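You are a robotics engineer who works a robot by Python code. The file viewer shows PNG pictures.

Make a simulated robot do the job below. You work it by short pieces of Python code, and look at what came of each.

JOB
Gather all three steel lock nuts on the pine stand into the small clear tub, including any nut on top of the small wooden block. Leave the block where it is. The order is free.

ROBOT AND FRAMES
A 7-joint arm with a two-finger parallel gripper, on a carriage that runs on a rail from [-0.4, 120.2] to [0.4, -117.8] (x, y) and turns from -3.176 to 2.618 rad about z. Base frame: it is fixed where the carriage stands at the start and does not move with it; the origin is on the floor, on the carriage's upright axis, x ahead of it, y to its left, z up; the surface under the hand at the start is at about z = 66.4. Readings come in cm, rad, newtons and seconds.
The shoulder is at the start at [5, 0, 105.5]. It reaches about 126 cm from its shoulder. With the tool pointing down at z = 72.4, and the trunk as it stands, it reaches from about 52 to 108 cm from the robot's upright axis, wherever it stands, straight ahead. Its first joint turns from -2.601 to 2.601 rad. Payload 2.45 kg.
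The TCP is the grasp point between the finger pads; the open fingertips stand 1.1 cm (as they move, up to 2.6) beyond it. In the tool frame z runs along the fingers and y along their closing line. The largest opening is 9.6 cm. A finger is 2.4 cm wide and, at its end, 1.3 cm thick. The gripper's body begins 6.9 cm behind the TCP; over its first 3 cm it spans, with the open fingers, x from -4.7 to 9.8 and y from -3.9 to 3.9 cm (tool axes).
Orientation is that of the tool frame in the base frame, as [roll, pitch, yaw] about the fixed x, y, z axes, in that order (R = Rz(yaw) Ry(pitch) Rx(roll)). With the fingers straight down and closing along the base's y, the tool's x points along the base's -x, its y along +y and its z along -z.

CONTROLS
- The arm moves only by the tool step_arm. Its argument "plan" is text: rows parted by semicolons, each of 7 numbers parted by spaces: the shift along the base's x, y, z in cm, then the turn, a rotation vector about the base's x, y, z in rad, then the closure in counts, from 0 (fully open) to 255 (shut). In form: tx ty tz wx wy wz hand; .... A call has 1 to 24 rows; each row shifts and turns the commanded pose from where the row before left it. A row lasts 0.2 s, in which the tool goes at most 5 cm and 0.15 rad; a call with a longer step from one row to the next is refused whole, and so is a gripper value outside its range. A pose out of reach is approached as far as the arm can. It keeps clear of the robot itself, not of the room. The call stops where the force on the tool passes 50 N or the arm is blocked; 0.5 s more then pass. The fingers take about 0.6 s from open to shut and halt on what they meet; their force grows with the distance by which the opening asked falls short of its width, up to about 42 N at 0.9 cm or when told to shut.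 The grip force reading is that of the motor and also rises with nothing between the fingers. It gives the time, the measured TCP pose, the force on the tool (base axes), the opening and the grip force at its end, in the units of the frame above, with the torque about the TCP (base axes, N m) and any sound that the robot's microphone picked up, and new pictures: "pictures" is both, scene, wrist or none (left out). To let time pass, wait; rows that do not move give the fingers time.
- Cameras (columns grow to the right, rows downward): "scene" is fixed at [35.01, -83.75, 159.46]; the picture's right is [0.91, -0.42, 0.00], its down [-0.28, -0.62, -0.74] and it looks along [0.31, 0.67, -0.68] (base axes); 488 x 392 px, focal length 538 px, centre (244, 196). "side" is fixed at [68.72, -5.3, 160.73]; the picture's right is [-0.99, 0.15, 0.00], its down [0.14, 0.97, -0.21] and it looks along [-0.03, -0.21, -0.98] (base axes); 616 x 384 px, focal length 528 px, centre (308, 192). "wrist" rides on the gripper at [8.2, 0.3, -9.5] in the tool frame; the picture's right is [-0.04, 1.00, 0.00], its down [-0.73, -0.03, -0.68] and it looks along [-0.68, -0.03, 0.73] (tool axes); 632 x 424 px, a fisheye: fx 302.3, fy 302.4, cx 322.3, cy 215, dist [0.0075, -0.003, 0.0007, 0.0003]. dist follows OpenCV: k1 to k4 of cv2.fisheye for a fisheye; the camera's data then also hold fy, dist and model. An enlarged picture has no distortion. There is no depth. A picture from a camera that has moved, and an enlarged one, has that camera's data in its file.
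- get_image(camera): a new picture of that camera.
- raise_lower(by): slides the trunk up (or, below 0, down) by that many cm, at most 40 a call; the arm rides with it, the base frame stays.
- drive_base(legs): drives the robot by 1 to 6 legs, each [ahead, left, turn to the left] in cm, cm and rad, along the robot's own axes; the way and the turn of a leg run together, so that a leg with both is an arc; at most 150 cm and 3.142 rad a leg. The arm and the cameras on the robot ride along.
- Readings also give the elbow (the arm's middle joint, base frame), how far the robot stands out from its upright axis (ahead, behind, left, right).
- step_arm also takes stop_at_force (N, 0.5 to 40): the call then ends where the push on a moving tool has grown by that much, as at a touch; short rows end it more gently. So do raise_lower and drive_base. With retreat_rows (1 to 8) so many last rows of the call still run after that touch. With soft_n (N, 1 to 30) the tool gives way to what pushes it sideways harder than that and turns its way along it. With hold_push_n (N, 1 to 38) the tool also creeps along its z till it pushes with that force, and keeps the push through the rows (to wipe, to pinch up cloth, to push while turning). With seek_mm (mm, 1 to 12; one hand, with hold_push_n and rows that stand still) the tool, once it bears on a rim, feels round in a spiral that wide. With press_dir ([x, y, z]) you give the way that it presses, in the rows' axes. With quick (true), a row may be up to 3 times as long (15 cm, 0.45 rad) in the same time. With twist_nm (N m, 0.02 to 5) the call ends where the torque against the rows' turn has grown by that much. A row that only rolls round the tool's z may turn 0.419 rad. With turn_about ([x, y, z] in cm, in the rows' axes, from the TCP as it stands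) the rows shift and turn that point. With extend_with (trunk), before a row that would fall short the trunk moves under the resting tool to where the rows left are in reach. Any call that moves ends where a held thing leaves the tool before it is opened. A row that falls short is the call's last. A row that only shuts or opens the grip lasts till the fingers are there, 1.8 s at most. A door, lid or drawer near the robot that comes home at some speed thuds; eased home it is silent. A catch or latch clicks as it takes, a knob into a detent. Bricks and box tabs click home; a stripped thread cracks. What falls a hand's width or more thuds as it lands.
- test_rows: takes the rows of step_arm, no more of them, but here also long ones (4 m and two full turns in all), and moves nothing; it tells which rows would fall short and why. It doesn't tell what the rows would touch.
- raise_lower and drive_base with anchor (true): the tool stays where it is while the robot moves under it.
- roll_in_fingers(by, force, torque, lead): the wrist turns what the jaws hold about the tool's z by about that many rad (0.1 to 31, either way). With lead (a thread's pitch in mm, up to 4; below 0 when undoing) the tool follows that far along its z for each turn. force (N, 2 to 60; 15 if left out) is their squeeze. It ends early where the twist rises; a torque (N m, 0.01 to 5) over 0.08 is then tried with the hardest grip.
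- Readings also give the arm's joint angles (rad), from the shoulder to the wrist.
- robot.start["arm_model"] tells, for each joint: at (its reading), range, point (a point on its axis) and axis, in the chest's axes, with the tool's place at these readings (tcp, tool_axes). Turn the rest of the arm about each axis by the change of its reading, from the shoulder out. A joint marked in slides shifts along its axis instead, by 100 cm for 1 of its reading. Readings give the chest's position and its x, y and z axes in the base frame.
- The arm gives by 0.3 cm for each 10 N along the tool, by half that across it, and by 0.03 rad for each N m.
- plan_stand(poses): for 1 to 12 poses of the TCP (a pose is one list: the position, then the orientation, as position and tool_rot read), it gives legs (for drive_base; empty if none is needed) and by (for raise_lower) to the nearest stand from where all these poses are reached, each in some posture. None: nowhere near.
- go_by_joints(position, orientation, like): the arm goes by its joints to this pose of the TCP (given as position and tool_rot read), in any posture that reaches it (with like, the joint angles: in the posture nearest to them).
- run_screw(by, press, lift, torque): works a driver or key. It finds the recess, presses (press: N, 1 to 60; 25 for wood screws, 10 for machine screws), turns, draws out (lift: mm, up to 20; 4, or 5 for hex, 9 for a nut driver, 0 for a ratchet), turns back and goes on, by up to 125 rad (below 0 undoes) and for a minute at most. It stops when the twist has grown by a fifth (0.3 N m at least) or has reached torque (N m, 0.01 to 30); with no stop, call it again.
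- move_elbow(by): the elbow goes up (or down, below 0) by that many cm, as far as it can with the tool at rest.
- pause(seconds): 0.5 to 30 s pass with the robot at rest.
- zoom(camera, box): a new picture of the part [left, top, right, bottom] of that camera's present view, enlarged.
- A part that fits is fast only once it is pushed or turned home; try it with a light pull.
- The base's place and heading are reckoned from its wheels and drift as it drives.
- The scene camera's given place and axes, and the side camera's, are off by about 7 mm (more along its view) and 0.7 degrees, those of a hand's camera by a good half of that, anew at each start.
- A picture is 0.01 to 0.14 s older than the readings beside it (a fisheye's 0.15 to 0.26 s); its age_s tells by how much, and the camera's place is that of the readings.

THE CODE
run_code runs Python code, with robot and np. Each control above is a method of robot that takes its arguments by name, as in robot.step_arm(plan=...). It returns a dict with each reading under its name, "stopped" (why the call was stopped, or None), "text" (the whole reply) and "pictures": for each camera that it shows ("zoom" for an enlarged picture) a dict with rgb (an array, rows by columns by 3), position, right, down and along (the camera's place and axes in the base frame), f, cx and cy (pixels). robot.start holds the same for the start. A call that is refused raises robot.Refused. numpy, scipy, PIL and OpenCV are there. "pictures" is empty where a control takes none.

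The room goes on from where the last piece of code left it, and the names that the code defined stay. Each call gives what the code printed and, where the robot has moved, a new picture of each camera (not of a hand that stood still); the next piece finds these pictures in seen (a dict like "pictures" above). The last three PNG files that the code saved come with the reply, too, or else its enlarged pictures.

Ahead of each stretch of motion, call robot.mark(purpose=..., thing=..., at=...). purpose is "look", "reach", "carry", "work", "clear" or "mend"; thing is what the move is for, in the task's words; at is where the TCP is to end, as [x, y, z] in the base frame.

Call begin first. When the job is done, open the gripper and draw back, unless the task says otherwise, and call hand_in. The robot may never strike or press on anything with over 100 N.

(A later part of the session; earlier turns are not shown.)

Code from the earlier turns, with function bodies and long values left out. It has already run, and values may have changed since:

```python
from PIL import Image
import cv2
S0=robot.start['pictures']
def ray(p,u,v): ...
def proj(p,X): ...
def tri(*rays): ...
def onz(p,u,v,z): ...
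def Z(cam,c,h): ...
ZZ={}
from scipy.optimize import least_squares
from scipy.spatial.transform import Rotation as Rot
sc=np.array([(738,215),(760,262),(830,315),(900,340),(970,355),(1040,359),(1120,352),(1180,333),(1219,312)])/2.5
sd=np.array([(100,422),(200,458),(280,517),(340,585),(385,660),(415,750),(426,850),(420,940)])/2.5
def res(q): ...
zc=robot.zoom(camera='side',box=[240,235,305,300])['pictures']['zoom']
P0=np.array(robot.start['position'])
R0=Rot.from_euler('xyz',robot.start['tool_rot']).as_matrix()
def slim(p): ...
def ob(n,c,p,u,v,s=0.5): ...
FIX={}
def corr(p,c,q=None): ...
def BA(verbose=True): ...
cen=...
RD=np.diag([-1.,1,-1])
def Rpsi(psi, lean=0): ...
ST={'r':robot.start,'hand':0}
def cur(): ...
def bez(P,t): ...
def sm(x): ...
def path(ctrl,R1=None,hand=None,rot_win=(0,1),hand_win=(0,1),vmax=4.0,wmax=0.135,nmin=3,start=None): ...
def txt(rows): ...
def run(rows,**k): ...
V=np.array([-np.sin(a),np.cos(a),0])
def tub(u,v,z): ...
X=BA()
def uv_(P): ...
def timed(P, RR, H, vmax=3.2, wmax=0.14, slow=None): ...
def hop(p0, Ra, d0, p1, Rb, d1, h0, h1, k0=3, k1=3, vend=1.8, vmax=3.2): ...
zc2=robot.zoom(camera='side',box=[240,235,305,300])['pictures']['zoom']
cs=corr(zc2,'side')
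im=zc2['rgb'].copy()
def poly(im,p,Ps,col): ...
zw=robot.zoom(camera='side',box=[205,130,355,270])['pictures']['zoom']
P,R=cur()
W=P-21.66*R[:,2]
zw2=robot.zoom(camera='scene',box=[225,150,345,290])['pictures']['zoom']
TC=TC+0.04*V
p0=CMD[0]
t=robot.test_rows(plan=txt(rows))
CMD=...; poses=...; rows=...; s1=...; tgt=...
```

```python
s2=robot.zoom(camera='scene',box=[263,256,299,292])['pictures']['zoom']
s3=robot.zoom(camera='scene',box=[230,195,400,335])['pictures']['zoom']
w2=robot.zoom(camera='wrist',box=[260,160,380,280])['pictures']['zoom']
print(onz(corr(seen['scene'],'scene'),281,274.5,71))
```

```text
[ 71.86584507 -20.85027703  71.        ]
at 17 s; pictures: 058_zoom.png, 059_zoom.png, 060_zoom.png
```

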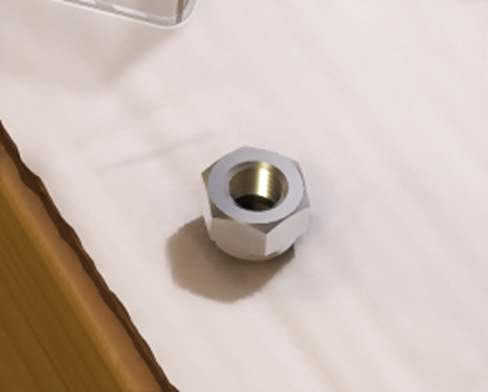

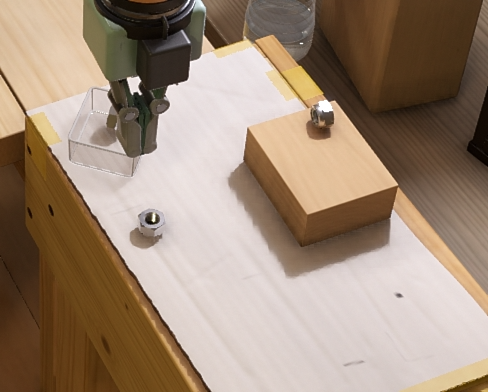

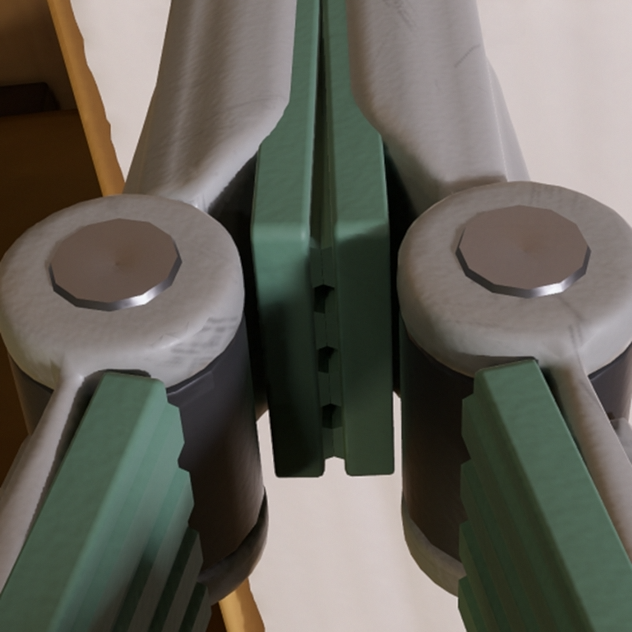

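```python
c2=corr(s2,'scene')
Hx=np.array([onz(c2,u,v,71.43) for u,v in[(245,146),(298,162),(309,208),(266,233),(213,215),(202,173)]])
print(Hx.mean(0),onz(c2,256,185,71.53))
for i in range(6):
    d=Hx[(i+1)%6]-Hx[i];e=Hx[i]-Hx.mean(0);print(round(np.linalg.norm(d),2),round(np.degrees(np.arctan2(d[1],d[0]))%60,1),round(np.degrees(np.arctan2(e[1],e[0]))%60,1))
# check of the scene camera with the old place of this nut
z=ZZ['B','scene'];u,v=cen['B']['scene'];print(onz(corr(z,'scene'),u*392/384+48,v*392/384,71.28),X['B'])
P,R=cur();print(P,Rot.from_matrix(R@RD.T).as_rotvec(degrees=True))
cs=corr(s1,'scene')
for zz in(2.4,2.5,2.6):print(zz,proj(cs,P+R@np.array([-1.2,0,zz])))
```

```text
[ 72.02731119 -20.97691292  71.43      ] [ 72.04371621 -20.95596521  71.53      ]
1.08 14.2 13.6
1.15 13.1 14.0
1.06 11.1 11.3
1.09 12.0 13.6
1.05 14.8 12.3
1.1 13.6 14.1
[ 72.70117277 -21.4086811   71.28      ] [ 72.68314363 -21.50697223  71.3194401 ]
[ 72.44 -17.3   78.6 ] [ 1.15456344e-02 -3.91727414e-01 -9.45138492e+01]
2.4 [292.54365624 306.65310224]
2.5 [292.4367401  308.45438798]
2.6 [292.32995312 310.25349765]
at 17 s; pictures: none, as the robot has not moved
```

```python
CMD=list(cur());ST['hand']=155
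tgt=np.array([72.02,-21.03,73.13])
rows,poses=path([[72.05,-20.8,78.3],tgt+[0,0,4.0],tgt],Rpsi(-107),hand=155,rot_win=(0,0.6),vmax=1.6,start=CMD)
rows+=[np.r_[np.zeros(6),155],np.r_[np.zeros(6),255]]
print(np.round([q[0] for q in poses],2))
robot.mark(purpose='mend',thing='second steel lock nut, slipped onto the stand',at=list(tgt))
r=run(rows);CMD=[tgt,Rpsi(-107)]
w1=robot.zoom(camera='wrist',box=[255,105,385,235])['pictures']['zoom']
s1=robot.zoom(camera='scene',box=[250,230,315,295])['pictures']['zoom']
```

```text
[[ 72.44 -17.3   78.6 ]
 [ 72.38 -17.88  78.54]
 [ 72.25 -19.    78.31]
 [ 72.12 -20.13  77.69]
 [ 72.05 -20.8   76.42]
 [ 72.02 -21.    74.9 ]
 [ 72.02 -21.03  73.72]
 [ 72.02 -21.03  73.13]]
time: 19.9
position: [71.96, -20.97, 73.32]
tool_rot: [3.141, 0.0, 1.272]
wrist_force: [-0.8, -0.5, 7.2]
mean force: [-0.17, -0.1, 4.37]
wrist_torque: [0.01, -0.01, 0.0]
width: 1.86
grasp_force: 41.7
joint angles: [0.302, 1.422, 0.138, 0.11, 0.0, -1.422, 1.567]
elbow: [62.54, -17.95, 96.62]
joints allow a turn about the tool's z of: [1.396, -4.538]
trunk travel left (down, up): [-56.0, 15.0]
robot x, y, heading: [0.18, -0.08, 0.003]
stands out: [76.7, 26.7, 141.3, 138.8]
chest position: [0.06, 0.05, 105.47]
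chest axes: [[1.0, 0.0, 0.0005], [0.0, 1.0, -0.0001], [-0.0005, 0.0001, 1.0]]
at 20 s; pictures: scene, wrist, side, 062_zoom.png, 063_zoom.png
```

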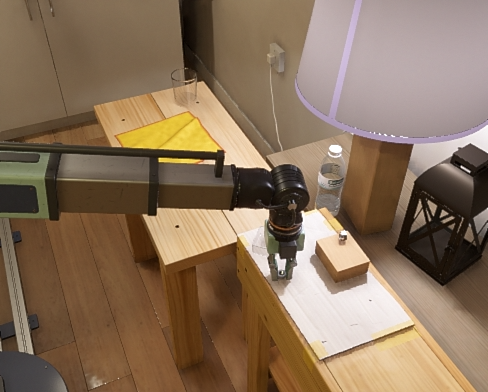

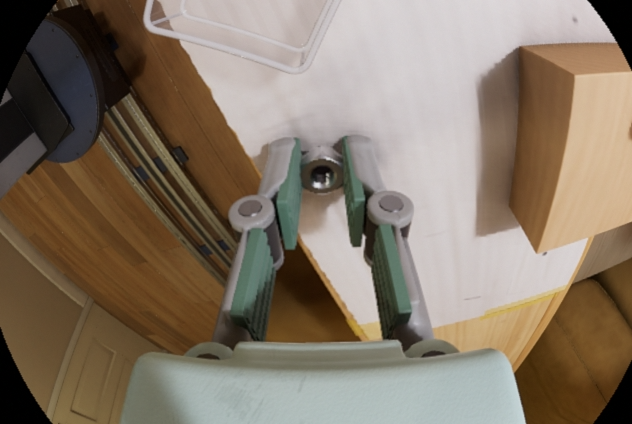

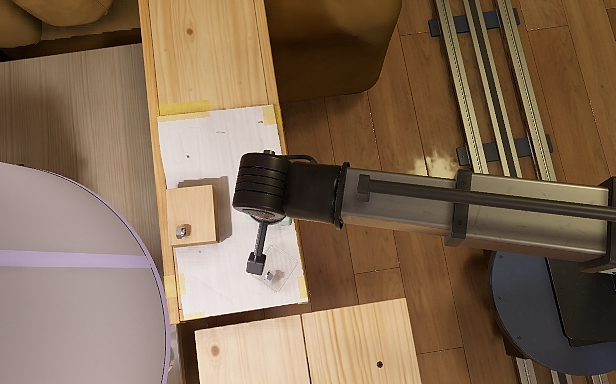

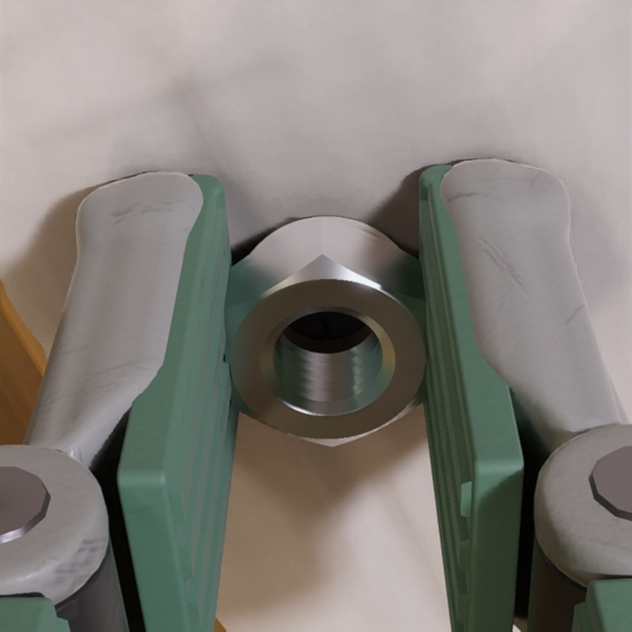

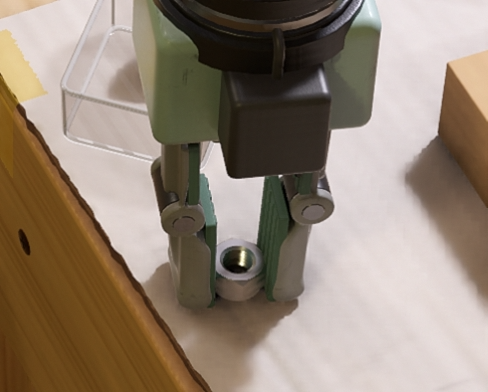

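```python
P,R=cur();cw=corr(w1,'wrist')
for zz in(71.3,71.5,71.7,71.9):
    a,b=onz(cw,230,365,zz),onz(cw,426,360,zz);print(zz,np.linalg.norm(a-b),(a+b)/2,R.T@((a+b)/2-P))
print(tri(ray(cw,328,360),ray(corr(s1,'scene'),238,259)))
tgt=tub(-1.3,0.0,76.7)
rows,poses=hop(CMD[0],CMD[1],[0,0,2.4],tgt,Rpsi(-132.9),[0,0,0.4],255,255,k0=4,k1=2,vend=1.6,vmax=2.2)
print(np.round([q[0] for q in poses],2))
robot.mark(purpose='carry',thing='second steel lock nut into the small clear tub',at=list(tub(-1.3,0.0,73.8)))
r=run(rows);CMD=[tgt,Rpsi(-132.9)]
print(uv_(np.array(r['position'])))
w1=robot.zoom(camera='wrist',box=[230,45,410,225])['pictures']['zoom']
s1=robot.zoom(camera='scene',box=[238,195,303,265])['pictures']['zoom']
```

```text
71.3 1.9438282556627904 [ 71.57941162 -21.4576467   71.3       ] [-0.57807364 -0.2213736   2.01986916]
71.5 1.9091903891331274 [ 71.62557444 -21.3216961   71.5       ] [-0.43455786 -0.21715745  1.81987162]
71.7 1.874552522603449 [ 71.67173726 -21.1857455   71.7       ] [-0.29104207 -0.21294129  1.61987408]
71.9 1.8399146560737714 [ 71.71790008 -21.0497949   71.9       ] [-0.14752628 -0.20872514  1.41987655]
(array([ 71.759264  , -21.09048808,  71.83664012]), [0.05, 0.05])
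[[ 72.02 -21.03  73.13]
 [ 72.02 -21.03  73.79]
 [ 72.02 -21.03  75.11]
 [ 72.03 -20.8   76.62]
 [ 72.06 -19.51  77.9 ]
 [ 72.1  -17.8   78.47]
 [ 72.14 -16.03  78.58]
 [ 72.18 -14.28  78.28]
 [ 72.21 -13.03  77.37]
 [ 72.21 -12.98  76.7 ]]
time: 22.2
position: [72.24, -12.9, 76.68]
tool_rot: [3.142, 0.001, 0.825]
wrist_force: [-0.5, 0.5, 0.8]
wrist_torque: [0.0, -0.01, 0.01]
width: 1.86
grasp_force: 42.1
joint angles: [0.19, 1.468, 0.127, 0.101, 0.0, -1.466, 2.128]
elbow: [62.26, -11.12, 99.25]
joints allow a turn about the tool's z of: [0.873, -5.061]
trunk travel left (down, up): [-56.0, 15.0]
robot x, y, heading: [0.18, -0.08, 0.003]
stands out: [80.7, 26.7, 141.3, 138.8]
chest position: [0.1, 0.04, 105.46]
chest axes: [[1.0, 0.0, 0.0], [0.0, 1.0, 0.0], [0.0, 0.0, 1.0]]
[-1.22  0.03]
at 22 s; pictures: scene, wrist, side, 066_zoom.png, 067_zoom.png
```

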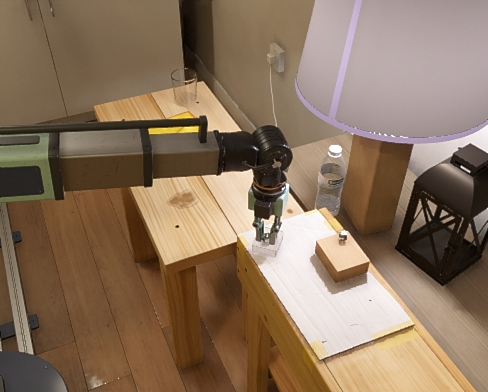

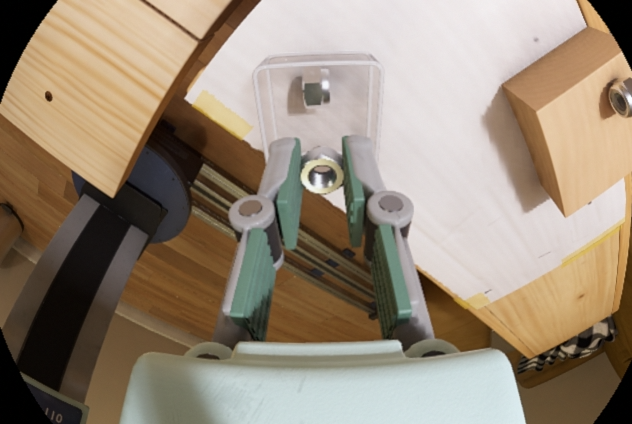

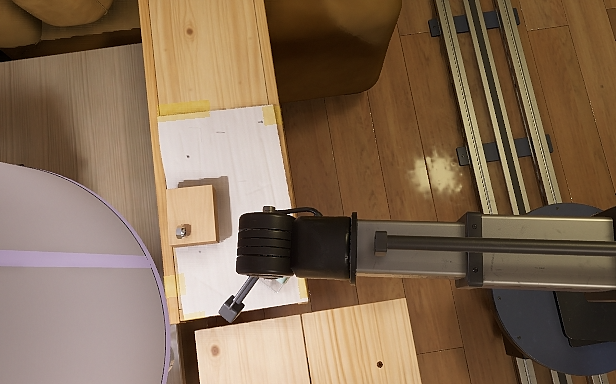

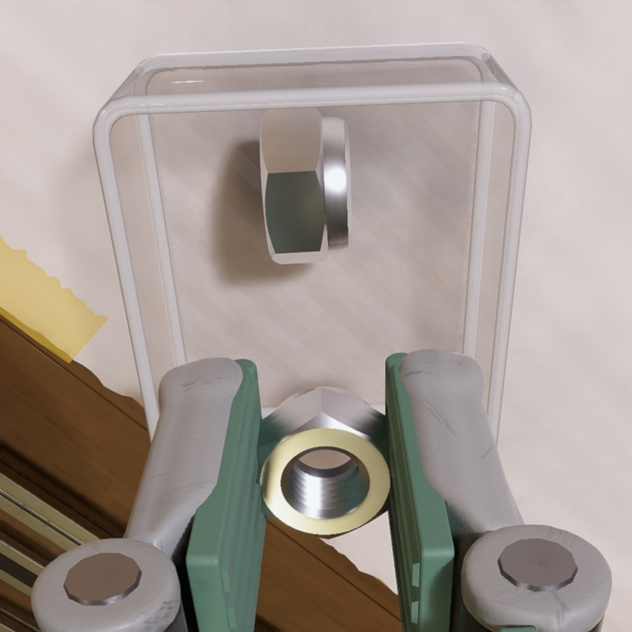

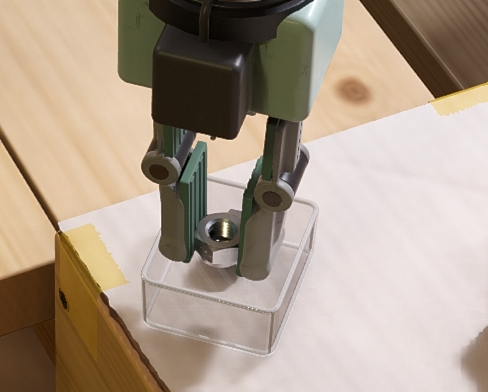

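```python
P,R=cur();cw=corr(w1,'wrist');cs=corr(s1,'scene')
print(R.T@(w1['position']-P),R.T@w1['right'],R.T@w1['along'])
print(R0.T@(S0['wrist']['position']-P0),R0.T@S0['wrist']['right'],R0.T@S0['wrist']['along'])
for zz in(73.0,73.3):
  for nm,px in [('left in',(111,150)),('left in',(158,420)),('right in',(514,140)),('right in',(490,380)),('near in',(320,107))]:
    print(zz,nm,uv_(onz(cw,*px,zz)))
for nm,px in [('finger L',(160,395)),('finger R',(488,390))]:
    print(nm,uv_(onz(cw,*px,74.7)))
for nm,px in [('pad L',(257,361)),('pad R',(387,355))]:
    print(nm,uv_(onz(cw,*px,74.15)))
for a,b in[((107,116),(188,175)),((518,99),(318,204))]:
    Y,e=tri(ray(cw,*a),ray(cs,*b));print(Y,uv_(Y),e)
for px in[(188,175),(318,204),(277,312),(142,279)]:print(uv_(onz(cs,*px,73.05)))
for sy in(-1,1):print(proj(cs,P+R@np.array([-1.2,sy*.93,2.55])))
Image.fromarray(cv2.resize(s1['rgb'][150:370,120:340],None,fx=4,fy=4,interpolation=cv2.INTER_CUBIC)).save('a.png')
```

```text
[ 8.18079769  0.28524972 -9.54830256] [-3.95916866e-02  9.99206056e-01 -9.67431669e-04] [-0.67813828 -0.02617491  0.73438923]
[ 8.3697911   0.36057874 -9.47978797] [-4.08921724e-02  9.99175528e-01  9.92165103e-04] [-0.67908346 -0.02853717  0.73348322]
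73.0 left in [2.38 2.75]
73.0 left in [-1.71  2.79]
73.0 right in [ 2.3  -2.52]
73.0 right in [-1.21 -2.5 ]
73.0 near in [ 2.79 -0.  ]
73.3 left in [2.47 2.69]
73.3 left in [-1.53  2.73]
73.3 right in [ 2.39 -2.46]
73.3 right in [-1.03 -2.45]
73.3 near in [ 2.86 -0.01]
finger L [-0.28  2.32]
finger R [-0.38 -2.17]
pad L [-0.11  1.  ]
pad R [-0.1  -0.82]
[73.06467369 -8.13736728 73.14957925] [2.83 2.67] [0.02, 0.02]
[ 76.96125806 -11.70426239  73.18273915] [ 2.87 -2.61] [0.14, 0.14]
[2.92 2.67]
[ 3.05 -2.71]
[-2.97 -2.75]
[-3.02  2.69]
[189.72189467 260.24275214]
[235.94540164 271.64853791]
at 22 s; pictures: a.png
```

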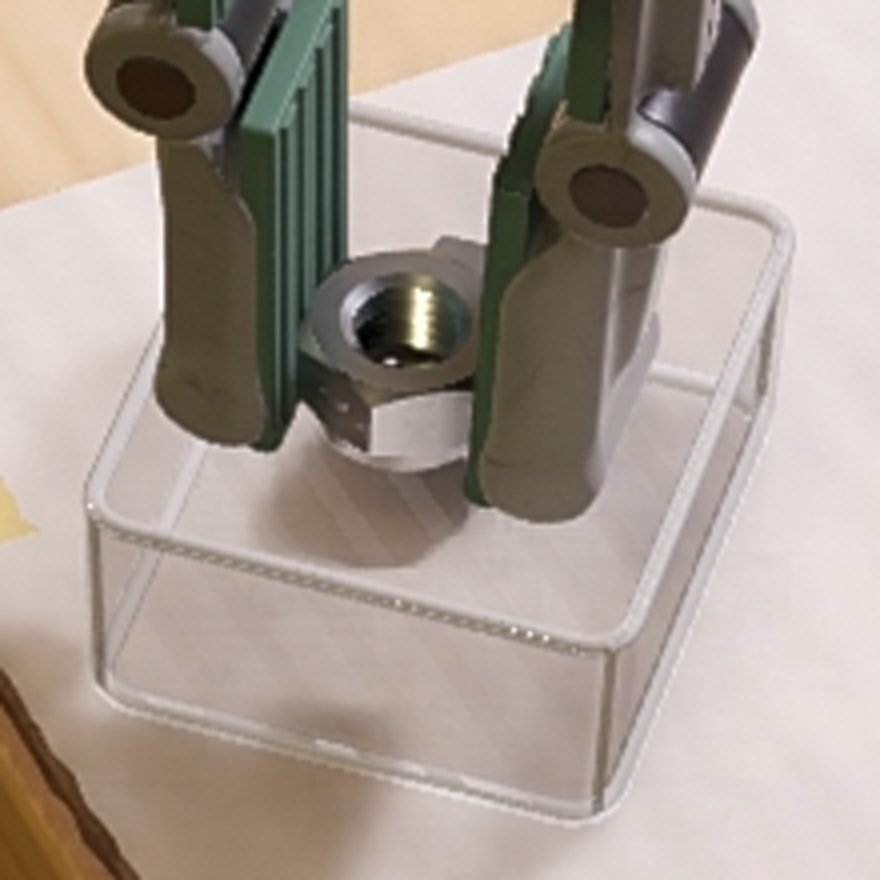

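```python
tgt=tub(-1.35,0.0,73.8)
rows,poses=path([tgt],CMD[1],vmax=1.3,start=CMD)
r=run(rows,stop_at_force=4);CMD[0]=tgt
if r['stopped']:CMD[0][2]=r['position'][2]
print(uv_(np.array(r['position'])))
if r['position'][2]<74.3:
    robot.mark(purpose='clear',thing='second steel lock nut in the tub',at=list(CMD[0]))
    r=run([np.r_[np.zeros(6),195]])
w1=robot.zoom(camera='wrist',box=[225,55,415,245])['pictures']['zoom']
s1=robot.zoom(camera='scene',box=[238,195,303,265])['pictures']['zoom']
```

```text
time: 23.9
position: [72.24, -12.77, 73.75]
tool_rot: [3.142, 0.001, 0.825]
wrist_force: [0.8, 0.3, 0.3]
wrist_torque: [0.0, 0.01, -0.01]
width: 1.86
grasp_force: 42.0
joint angles: [0.19, 1.424, 0.129, 0.103, 0.0, -1.424, 2.126]
elbow: [62.28, -11.03, 96.9]
joints allow a turn about the tool's z of: [0.873, -5.061]
trunk travel left (down, up): [-56.0, 15.0]
robot x, y, heading: [0.18, -0.08, 0.003]
stands out: [80.7, 26.7, 141.3, 138.8]
chest position: [0.09, 0.04, 105.47]
chest axes: [[1.0, 0.0, 0.0001], [0.0, 1.0, 0.0], [-0.0001, 0.0, 1.0]]
[-1.13  0.12]
time: 24.4
position: [72.23, -12.77, 73.75]
tool_rot: [3.142, 0.001, 0.825]
wrist_force: [-0.6, -0.4, 2.3]
mean force: [0.38, -0.18, 2.18]
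wrist_torque: [0.01, 0.01, 0.03]
width: 2.19
grasp_force: 0.1
joint angles: [0.19, 1.424, 0.129, 0.103, 0.0, -1.424, 2.126]
elbow: [62.28, -11.03, 96.9]
joints allow a turn about the tool's z of: [0.873, -5.061]
trunk travel left (down, up): [-56.0, 15.0]
robot x, y, heading: [0.18, -0.08, 0.003]
stands out: [80.7, 26.7, 141.3, 138.8]
chest position: [0.08, 0.04, 105.47]
chest axes: [[1.0, 0.0, 0.0002], [0.0, 1.0, 0.0], [-0.0002, 0.0, 1.0]]
at 24 s; pictures: scene, wrist, side, 071_zoom.png, 072_zoom.png
```

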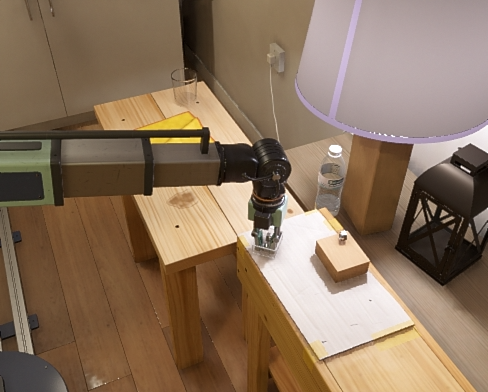

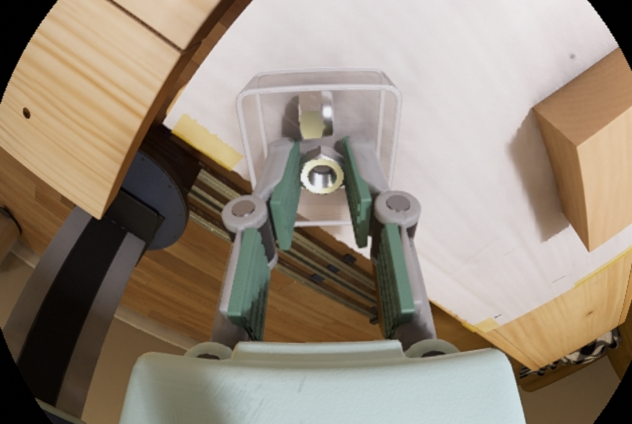

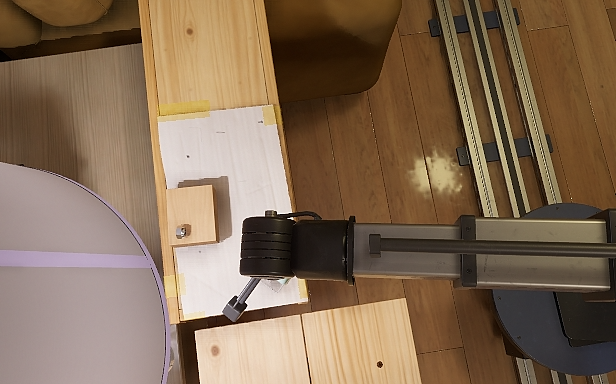

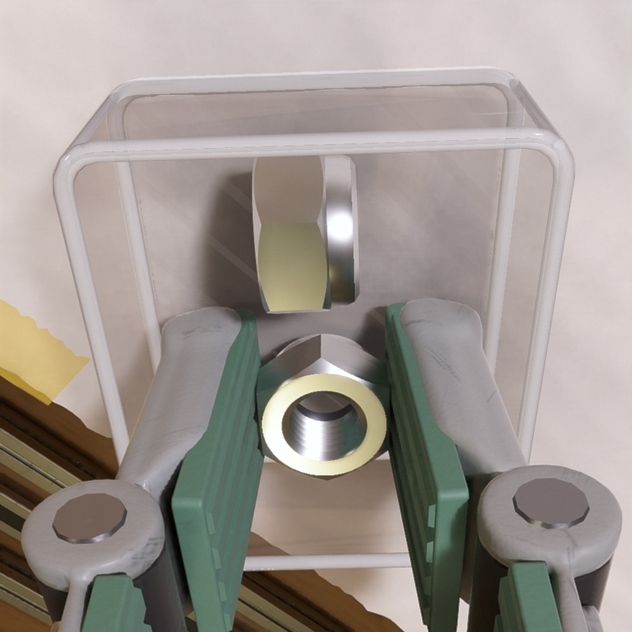

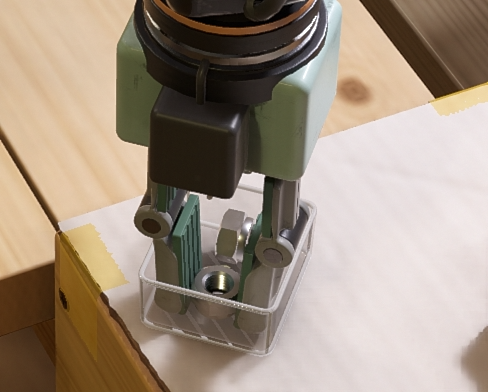

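```python
tgt=CMD[0]+[0,0,3.3]
rows,poses=path([tgt],CMD[1],vmax=1.6,start=CMD)
robot.mark(purpose='clear',thing='second steel lock nut in the tub',at=list(tgt))
r=run(rows);CMD[0]=tgt
s1=robot.zoom(camera='scene',box=[238,195,303,265])['pictures']['zoom']
# the touch put the paper at z=70.68
FIX['B1']=(np.array([81.48,-27.2,70.68]),np.array([5,5,.02]))
X=BA(False);print({k:np.round(X[k],2) for k in('A','B','C','T1','T3','R1','R2','R3','R4','D2')})
def res(q):
    r=[]
    for c,P in(('scene',sc),('side',sd)):
        for u,v in P:
            Y=onz(corr(S0[c],c),u,v,q[2]);r.append(np.hypot(Y[0]-q[0],Y[1]-q[1])-q[3])
    return r
L=least_squares(res,[100,-10,105,20]).x;print('shade',L)
def clear(P,R):
    W=P-21.66*R[:,2];a=W-np.array([5,0,105.5]);a/=np.linalg.norm(a);h=np.cross(a,R[:,2]);h/=np.linalg.norm(h);n=np.cross(h,a)
    th=np.linspace(0,6.283,36)[:,None];Q=[W+s*3.7*h+3.6*(np.cos(th)*a+np.sin(th)*n) for s in(-1,0,1)]
    Q+=[W-d*a+4.3*(np.cos(th)*h+np.sin(th)*n) for d in(3,6,10)]
    Q+=[P-d*R[:,2]+4.8*(np.cos(th)*R[:,0]+np.sin(th)*R[:,1]) for d in(8,12,16)]
    Q=np.vstack(Q);rr=np.hypot(Q[:,0]-L[0],Q[:,1]-L[1])-L[3];dz=L[2]-Q[:,2]
    return np.min(np.where((rr<0)&(dz<0),np.maximum(rr,dz),np.hypot(np.maximum(rr,0),np.maximum(dz,0))))
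for lean in(0,15,20,22,25,30):
    R=Rpsi(-96.5,lean);P=X['C']-R@np.array([-0.35,0,2.05])
    print(lean,np.round(R[:,2],2),np.round(R[:,0],2),[round(clear(P+[0,0,d],R),1) for d in(0,2,4)])
print('bottle',tri(ray(corr(S0['scene'],'scene'),335,149),ray(corr(S0['wrist'],'wrist'),243,258)))
```

```text
time: 25.7
position: [72.13, -12.96, 77.01]
tool_rot: [3.142, -0.001, 0.825]
wrist_force: [-0.3, -0.6, -0.5]
wrist_torque: [-0.01, -0.01, -0.02]
width: 2.0
grasp_force: 0.0
joint angles: [0.192, 1.471, 0.127, 0.099, 0.0, -1.47, 2.124]
elbow: [62.14, -10.99, 99.69]
joints allow a turn about the tool's z of: [0.873, -5.061]
trunk travel left (down, up): [-56.0, 15.0]
robot x, y, heading: [0.18, -0.08, 0.003]
stands out: [80.5, 26.7, 141.3, 138.8]
chest position: [0.1, 0.04, 105.46]
chest axes: [[1.0, 0.0, 0.0], [0.0, 1.0, 0.0], [0.0, 0.0, 1.0]]
{'A': array([ 74.28, -30.45,  71.45]), 'B': array([ 72.61, -21.59,  71.52]), 'C': array([ 87.08, -19.92,  75.41]), 'T1': array([ 81.37, -27.24,  74.33]), 'T3': array([ 89.46, -18.23,  74.34]), 'R1': array([73.15, -8.16, 73.22]), 'R2': array([ 77.1 , -11.82,  73.19]), 'R3': array([ 72.95, -16.11,  73.19]), 'R4': array([ 69.12, -12.54,  73.23]), 'D2': array([ 85.27, -16.93,  70.61])}
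shade [104.52141037  -5.86193992 100.64513044  20.77236063]
0 [ 0.  0. -1.] [0.11 0.99 0.  ] [np.float64(-1.9), np.float64(-3.0), np.float64(-3.6)]
15 [ 0.03  0.26 -0.97] [0.11 0.96 0.26] [np.float64(1.7), np.float64(1.2), np.float64(1.1)]
20 [ 0.04  0.34 -0.94] [0.11 0.93 0.34] [np.float64(3.7), np.float64(3.1), np.float64(2.8)]
22 [ 0.04  0.37 -0.93] [0.1  0.92 0.37] [np.float64(4.4), np.float64(3.8), np.float64(3.4)]
25 [ 0.05  0.42 -0.91] [0.1  0.9  0.42] [np.float64(5.6), np.float64(4.9), np.float64(4.1)]
30 [ 0.06  0.5  -0.87] [0.1  0.86 0.5 ] [np.float64(7.6), np.float64(6.7), np.float64(5.3)]
bottle (array([96.06485432, -0.38348733, 82.42716902]), [0.07, 0.07])
at 26 s; pictures: scene, wrist, side, 075_zoom.png
```

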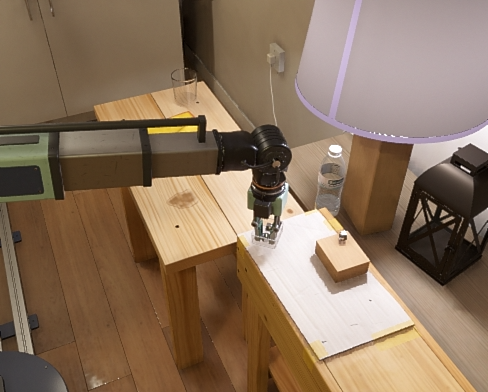

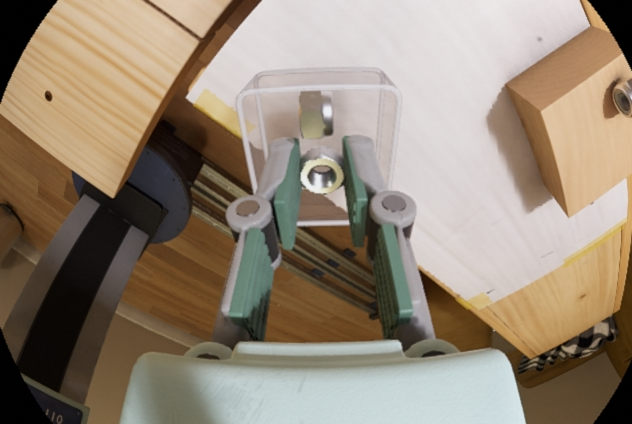

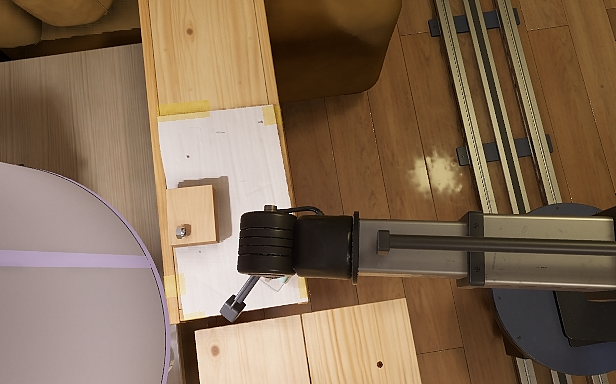

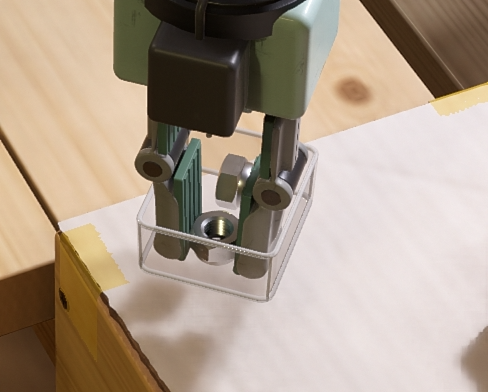

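```python
tgt=CMD[0].copy();tgt[2]=73.8
rows,poses=path([tgt],CMD[1],vmax=1.0,start=CMD)
robot.mark(purpose='mend',thing='small clear tub, caught on the fingers',at=list(tgt))
r=run(rows,stop_at_force=4);CMD[0]=tgt
if r['stopped']:CMD[0][2]=r['position'][2]
if r['position'][2]<74.1:
    r=run([np.r_[np.zeros(6),255]])
w1=robot.zoom(camera='wrist',box=[225,55,415,245])['pictures']['zoom']
s1=robot.zoom(camera='scene',box=[238,195,303,265])['pictures']['zoom']
```

```text
time: 27.5
position: [72.1, -12.95, 73.84]
tool_rot: [3.142, 0.001, 0.825]
wrist_force: [0.7, -0.7, 0.4]
wrist_torque: [-0.01, -0.01, -0.04]
width: 2.19
grasp_force: 0.1
joint angles: [0.19, 1.424, 0.129, 0.103, 0.0, -1.424, 2.126]
elbow: [62.73, -10.8, 96.63]
joints allow a turn about the tool's z of: [0.873, -5.061]
trunk travel left (down, up): [-56.0, 15.0]
robot x, y, heading: [0.18, -0.08, 0.003]
stands out: [80.6, 26.7, 141.3, 138.8]
chest position: [0.1, 0.04, 105.46]
chest axes: [[1.0, 0.0, 0.0], [0.0, 1.0, 0.0], [0.0, 0.0, 1.0]]
time: 28.5
position: [72.09, -12.95, 73.83]
tool_rot: [3.142, 0.001, 0.825]
wrist_force: [-0.4, -0.7, 0.2]
mean force: [0.08, 0.13, 0.46]
wrist_torque: [-0.03, -0.03, 0.0]
width: 1.87
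grasp_force: 41.2
joint angles: [0.19, 1.424, 0.129, 0.101, 0.0, -1.424, 2.126]
elbow: [62.73, -10.8, 96.63]
joints allow a turn about the tool's z of: [0.873, -5.061]
trunk travel left (down, up): [-56.0, 15.0]
robot x, y, heading: [0.18, -0.08, 0.003]
stands out: [80.6, 26.7, 141.3, 138.8]
chest position: [0.1, 0.04, 105.46]
chest axes: [[1.0, 0.0, 0.0], [0.0, 1.0, 0.0], [0.0, 0.0, 1.0]]
at 29 s; pictures: scene, wrist, side, 079_zoom.png, 080_zoom.png
```

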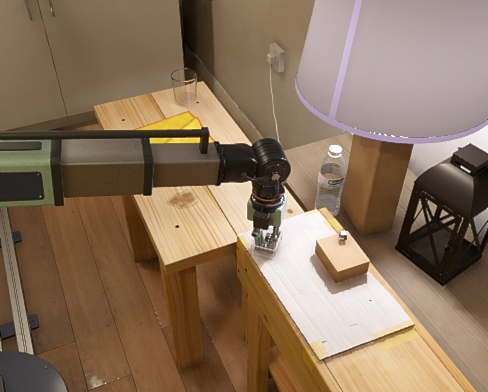

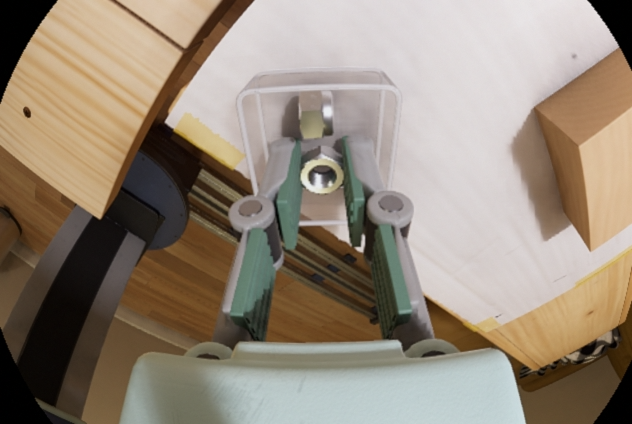

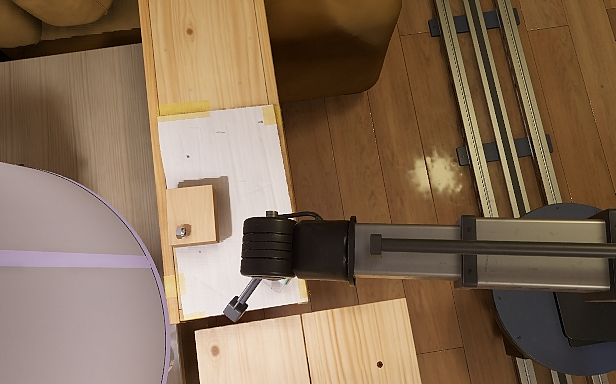

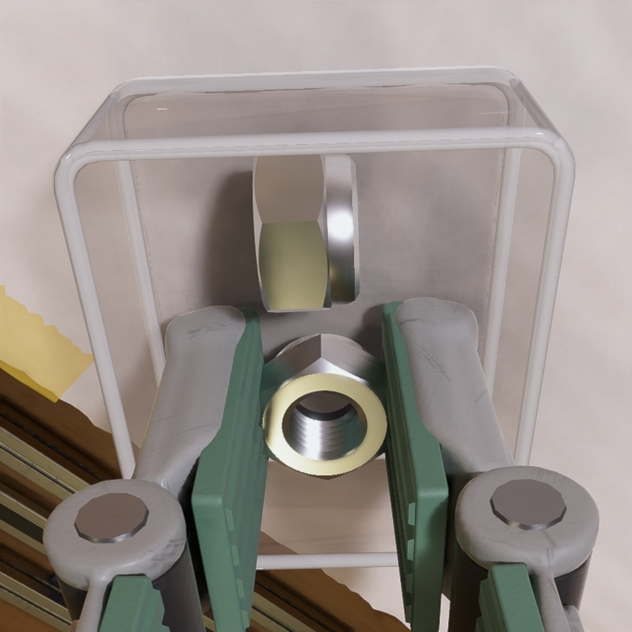

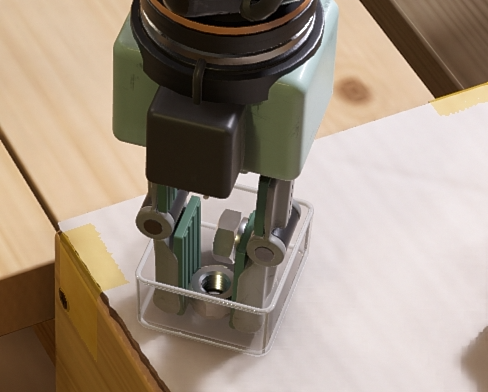

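```python
tgt=CMD[0].copy();tgt[2]=76.05
rows,poses=path([tgt],CMD[1],vmax=1.0,start=CMD)
robot.mark(purpose='mend',thing='second steel lock nut, to be let go at the rim of the tub',at=list(tgt))
r=run(rows);CMD[0]=tgt
w1=robot.zoom(camera='wrist',box=[225,45,415,235])['pictures']['zoom']
s1=robot.zoom(camera='scene',box=[238,195,303,265])['pictures']['zoom']
```

```text
time: 29.8
position: [72.1, -12.84, 75.97]
tool_rot: [3.142, 0.001, 0.825]
wrist_force: [0.6, 1.0, -1.5]
wrist_torque: [-0.01, 0.05, 0.03]
width: 1.87
grasp_force: 40.5
joint angles: [0.19, 1.457, 0.127, 0.101, 0.0, -1.456, 2.126]
elbow: [62.33, -11.04, 98.77]
joints allow a turn about the tool's z of: [0.873, -5.061]
trunk travel left (down, up): [-56.0, 15.0]
robot x, y, heading: [0.18, -0.08, 0.003]
stands out: [80.5, 26.7, 141.3, 138.8]
chest position: [0.1, 0.04, 105.46]
chest axes: [[1.0, 0.0, 0.0], [0.0, 1.0, 0.0], [0.0, 0.0, 1.0]]
at 30 s; pictures: scene, wrist, side, 083_zoom.png, 084_zoom.png
```

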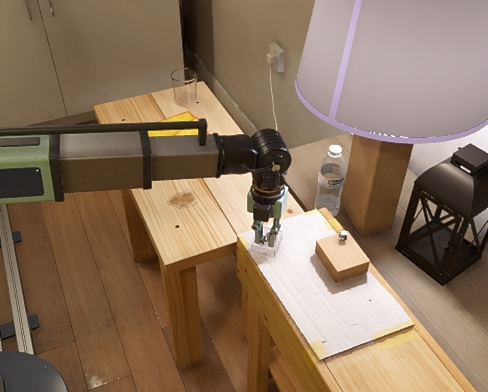

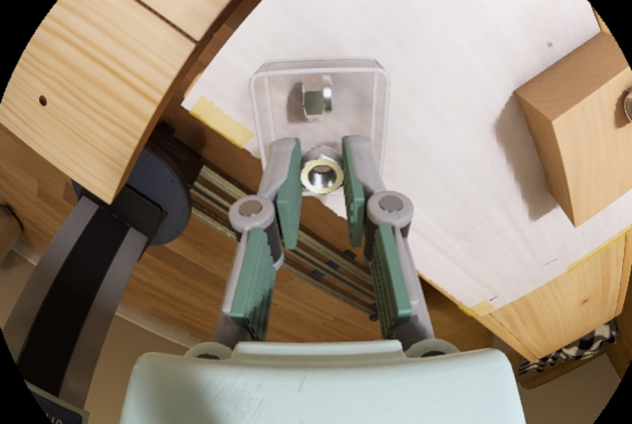

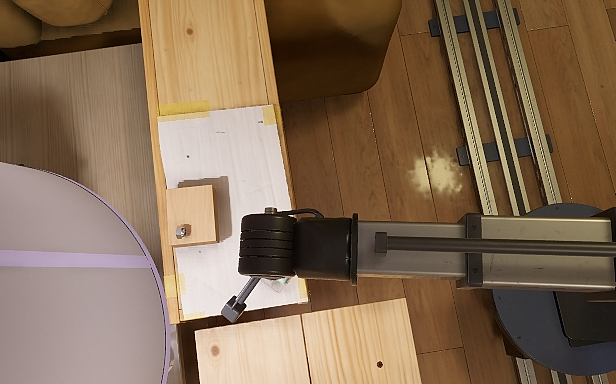

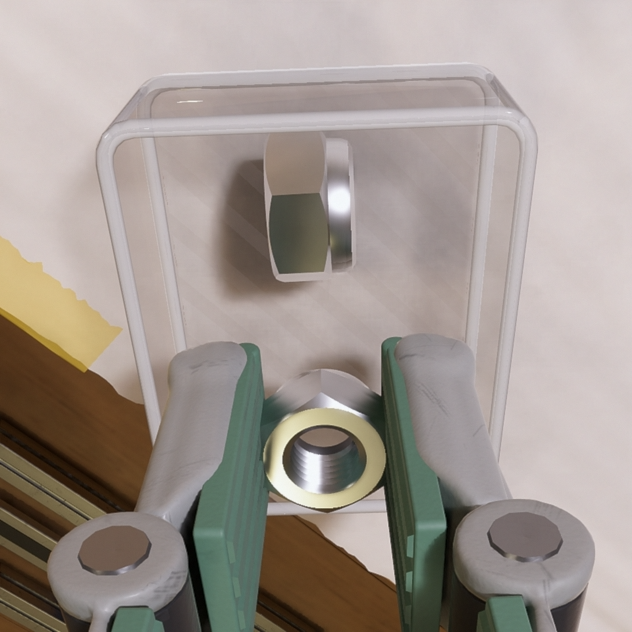

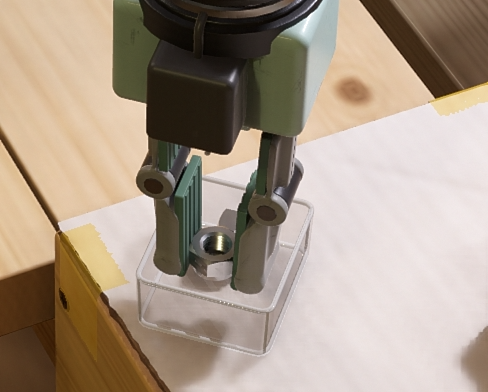

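```python
robot.mark(purpose='clear',thing='second steel lock nut in the tub',at=list(CMD[0]))
r=run([np.r_[np.zeros(6),192],np.r_[np.zeros(6),192]])
w1=robot.zoom(camera='wrist',box=[225,45,415,235])['pictures']['zoom']
s1=robot.zoom(camera='scene',box=[238,195,303,265])['pictures']['zoom']
```

```text
time: 30.5
position: [72.09, -12.85, 75.98]
tool_rot: [3.142, 0.001, 0.825]
wrist_force: [0.0, 0.7, 0.8]
mean force: [-0.01, -0.3, -0.15]
wrist_torque: [-0.01, -0.01, 0.0]
width: 2.38
grasp_force: 0.1
joint angles: [0.19, 1.457, 0.127, 0.101, 0.0, -1.457, 2.126]
elbow: [62.33, -11.04, 98.77]
joints allow a turn about the tool's z of: [0.873, -5.061]
trunk travel left (down, up): [-56.0, 15.0]
robot x, y, heading: [0.18, -0.08, 0.003]
stands out: [80.5, 26.7, 141.3, 138.8]
chest position: [0.1, 0.04, 105.46]
chest axes: [[1.0, 0.0, 0.0], [0.0, 1.0, 0.0], [0.0, 0.0, 1.0]]
at 31 s; pictures: scene, wrist, side, 087_zoom.png, 088_zoom.png
```

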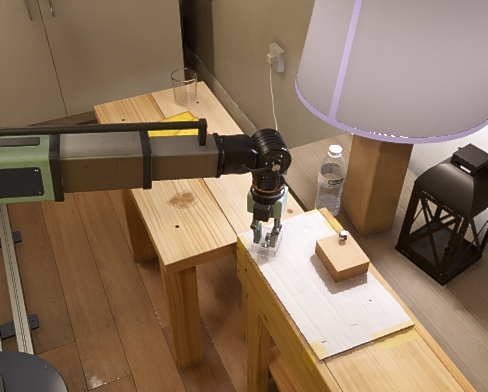

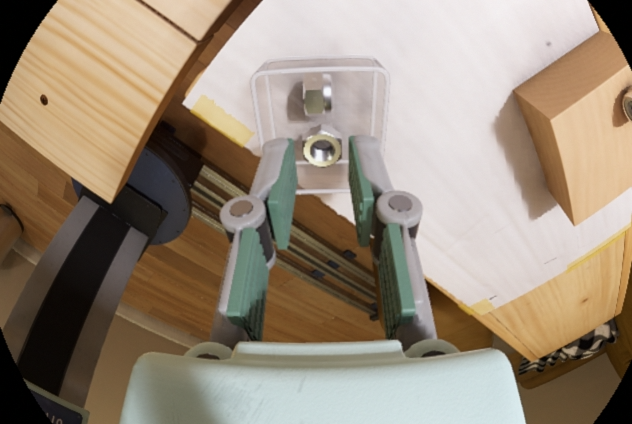

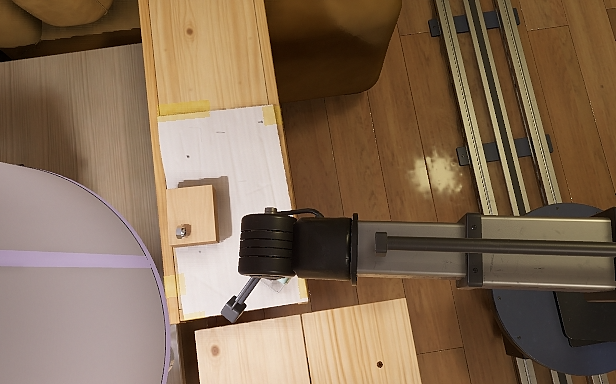

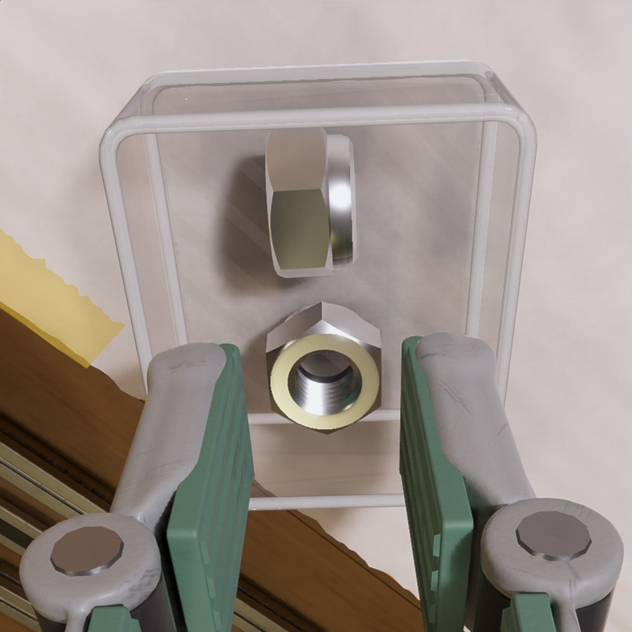

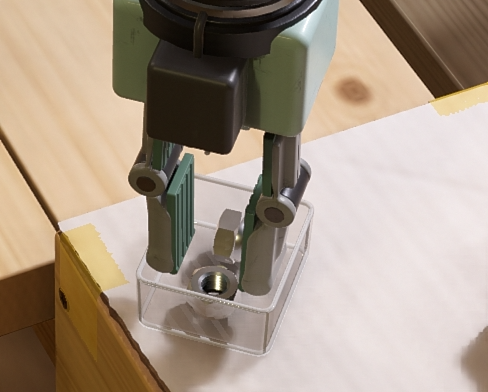

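```python
RC=Rpsi(-96.5,22);Cc=np.array([87.1,-19.88,75.36])
G=Cc-RC@np.array([-0.3,0,2.05]);pre=G-3.2*RC[:,2]
p0=CMD[0]
rows,poses=path([p0+[0,0,5.5],pre-2.5*RC[:,2]+[-4,0,0.5],pre],RC,hand=165,rot_win=(0.06,0.8),hand_win=(0.25,0.5),vmax=2.8,start=CMD)
for (P,R),rw in zip(poses[1:],rows):
    low=min((P+R@np.array([a,b,2.6]))[2] for a in(-1.2,1.2) for b in(-3,3))
    print(np.round(P,1),'shade',round(clear(P,R),1),'tips z',round(low,1),rw[6])
print(robot.test_rows(plan=txt(rows+[np.r_[G-pre,0,0,0,165]]))['text'])
```

```text
[ 72.3 -13.1  77. ] shade 7.7 tips z 74.4 192.0
[ 73.1 -13.8  78.6] shade 7.2 tips z 75.9 192.0
[ 74.3 -14.8  79.7] shade 6.9 tips z 77.0 189.0
[ 75.6 -15.8  80.5] shade 6.7 tips z 77.7 180.0
[ 76.9 -16.8  81. ] shade 6.6 tips z 78.1 171.0
[ 78.4 -17.9  81.4] shade 6.6 tips z 78.5 165.0
[ 80.  -19.   81.6] shade 6.3 tips z 78.7 165.0
[ 82.  -20.2  81.7] shade 6.0 tips z 78.8 165.0
[ 84.2 -21.2  81.4] shade 5.4 tips z 78.6 165.0
[ 86.1 -21.6  80.8] shade 5.0 tips z 78.0 165.0
[ 86.9 -21.6  80.3] shade 4.6 tips z 77.5 165.0
every row is in reach
at 31 s; pictures: scene, wrist, side
```

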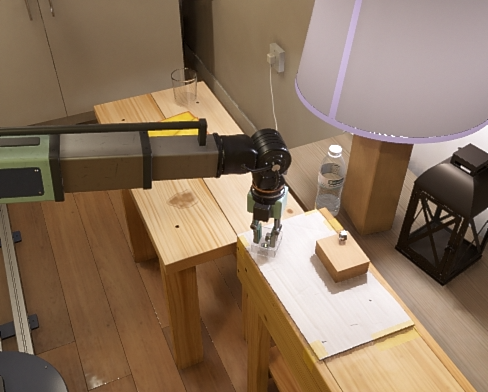

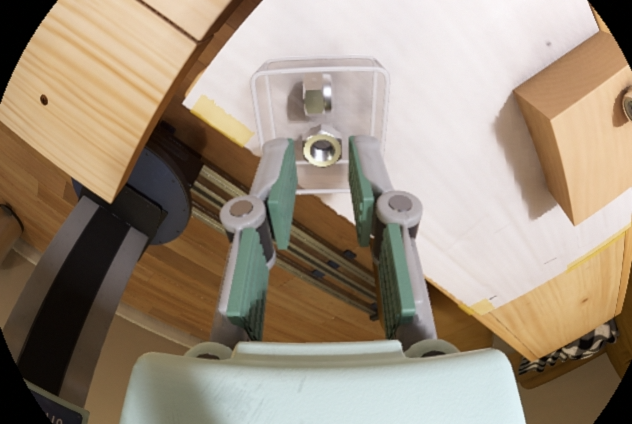

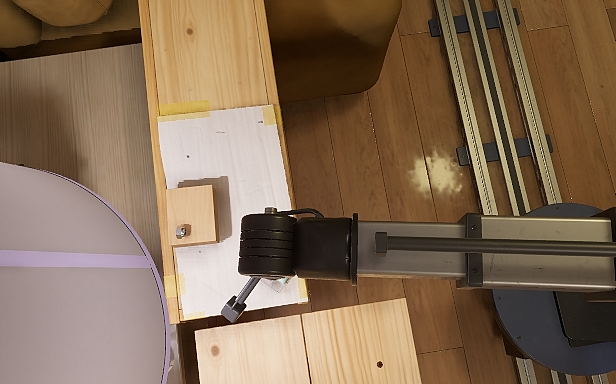

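```python
rows,poses=path([p0+[0,0,3],p0+[0.5,-1,6],pre-2.5*RC[:,2]+[-3,0,0.3],pre],RC,hand=165,rot_win=(0.12,0.85),hand_win=(0.3,0.5),vmax=2.8,start=CMD)
print([round(float(clear(*q)),1) for q in poses])
assert min(clear(*q) for q in poses)>4
robot.mark(purpose='reach',thing='steel lock nut on top of the small wooden block',at=list(G))
r=run(rows);CMD=[pre,RC]
w1=robot.zoom(camera='wrist',box=[235,85,405,255])['pictures']['zoom']
s1=robot.zoom(camera='side',box=[150,180,230,260])['pictures']['zoom']
zc2=robot.zoom(camera='side',box=[240,235,305,300])['pictures']['zoom']
print(proj(corr(w1,'wrist'),Cc),proj(corr(s1,'side'),Cc))
```

```text
[8.0, 7.8, 7.5, 7.3, 7.2, 7.0, 6.8, 6.4, 5.9, 5.3, 5.0, 4.6]
time: 33.2
position: [86.92, -21.55, 80.18]
tool_rot: [-3.139, -0.381, 1.458]
wrist_force: [0.0, 0.5, -0.1]
wrist_torque: [0.02, -0.01, 0.0]
width: 3.41
grasp_force: 0.0
joint angles: [0.349, 1.511, 0.215, 0.19, 0.37, -1.606, 1.33]
elbow: [76.94, -26.1, 100.86]
joints allow a turn about the tool's z of: [1.571, -4.189]
trunk travel left (down, up): [-56.0, 15.0]
robot x, y, heading: [0.18, -0.08, 0.003]
stands out: [91.1, 26.7, 141.3, 138.8]
chest position: [0.1, 0.04, 105.46]
chest axes: [[1.0, 0.0, 0.0], [0.0, 1.0, 0.0], [0.0, 0.0, 1.0]]
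[330.92471707 220.22487616] [263.76611657 251.91586344]
at 33 s; pictures: scene, wrist, side, 093_zoom.png, 094_zoom.png, 095_zoom.png
```

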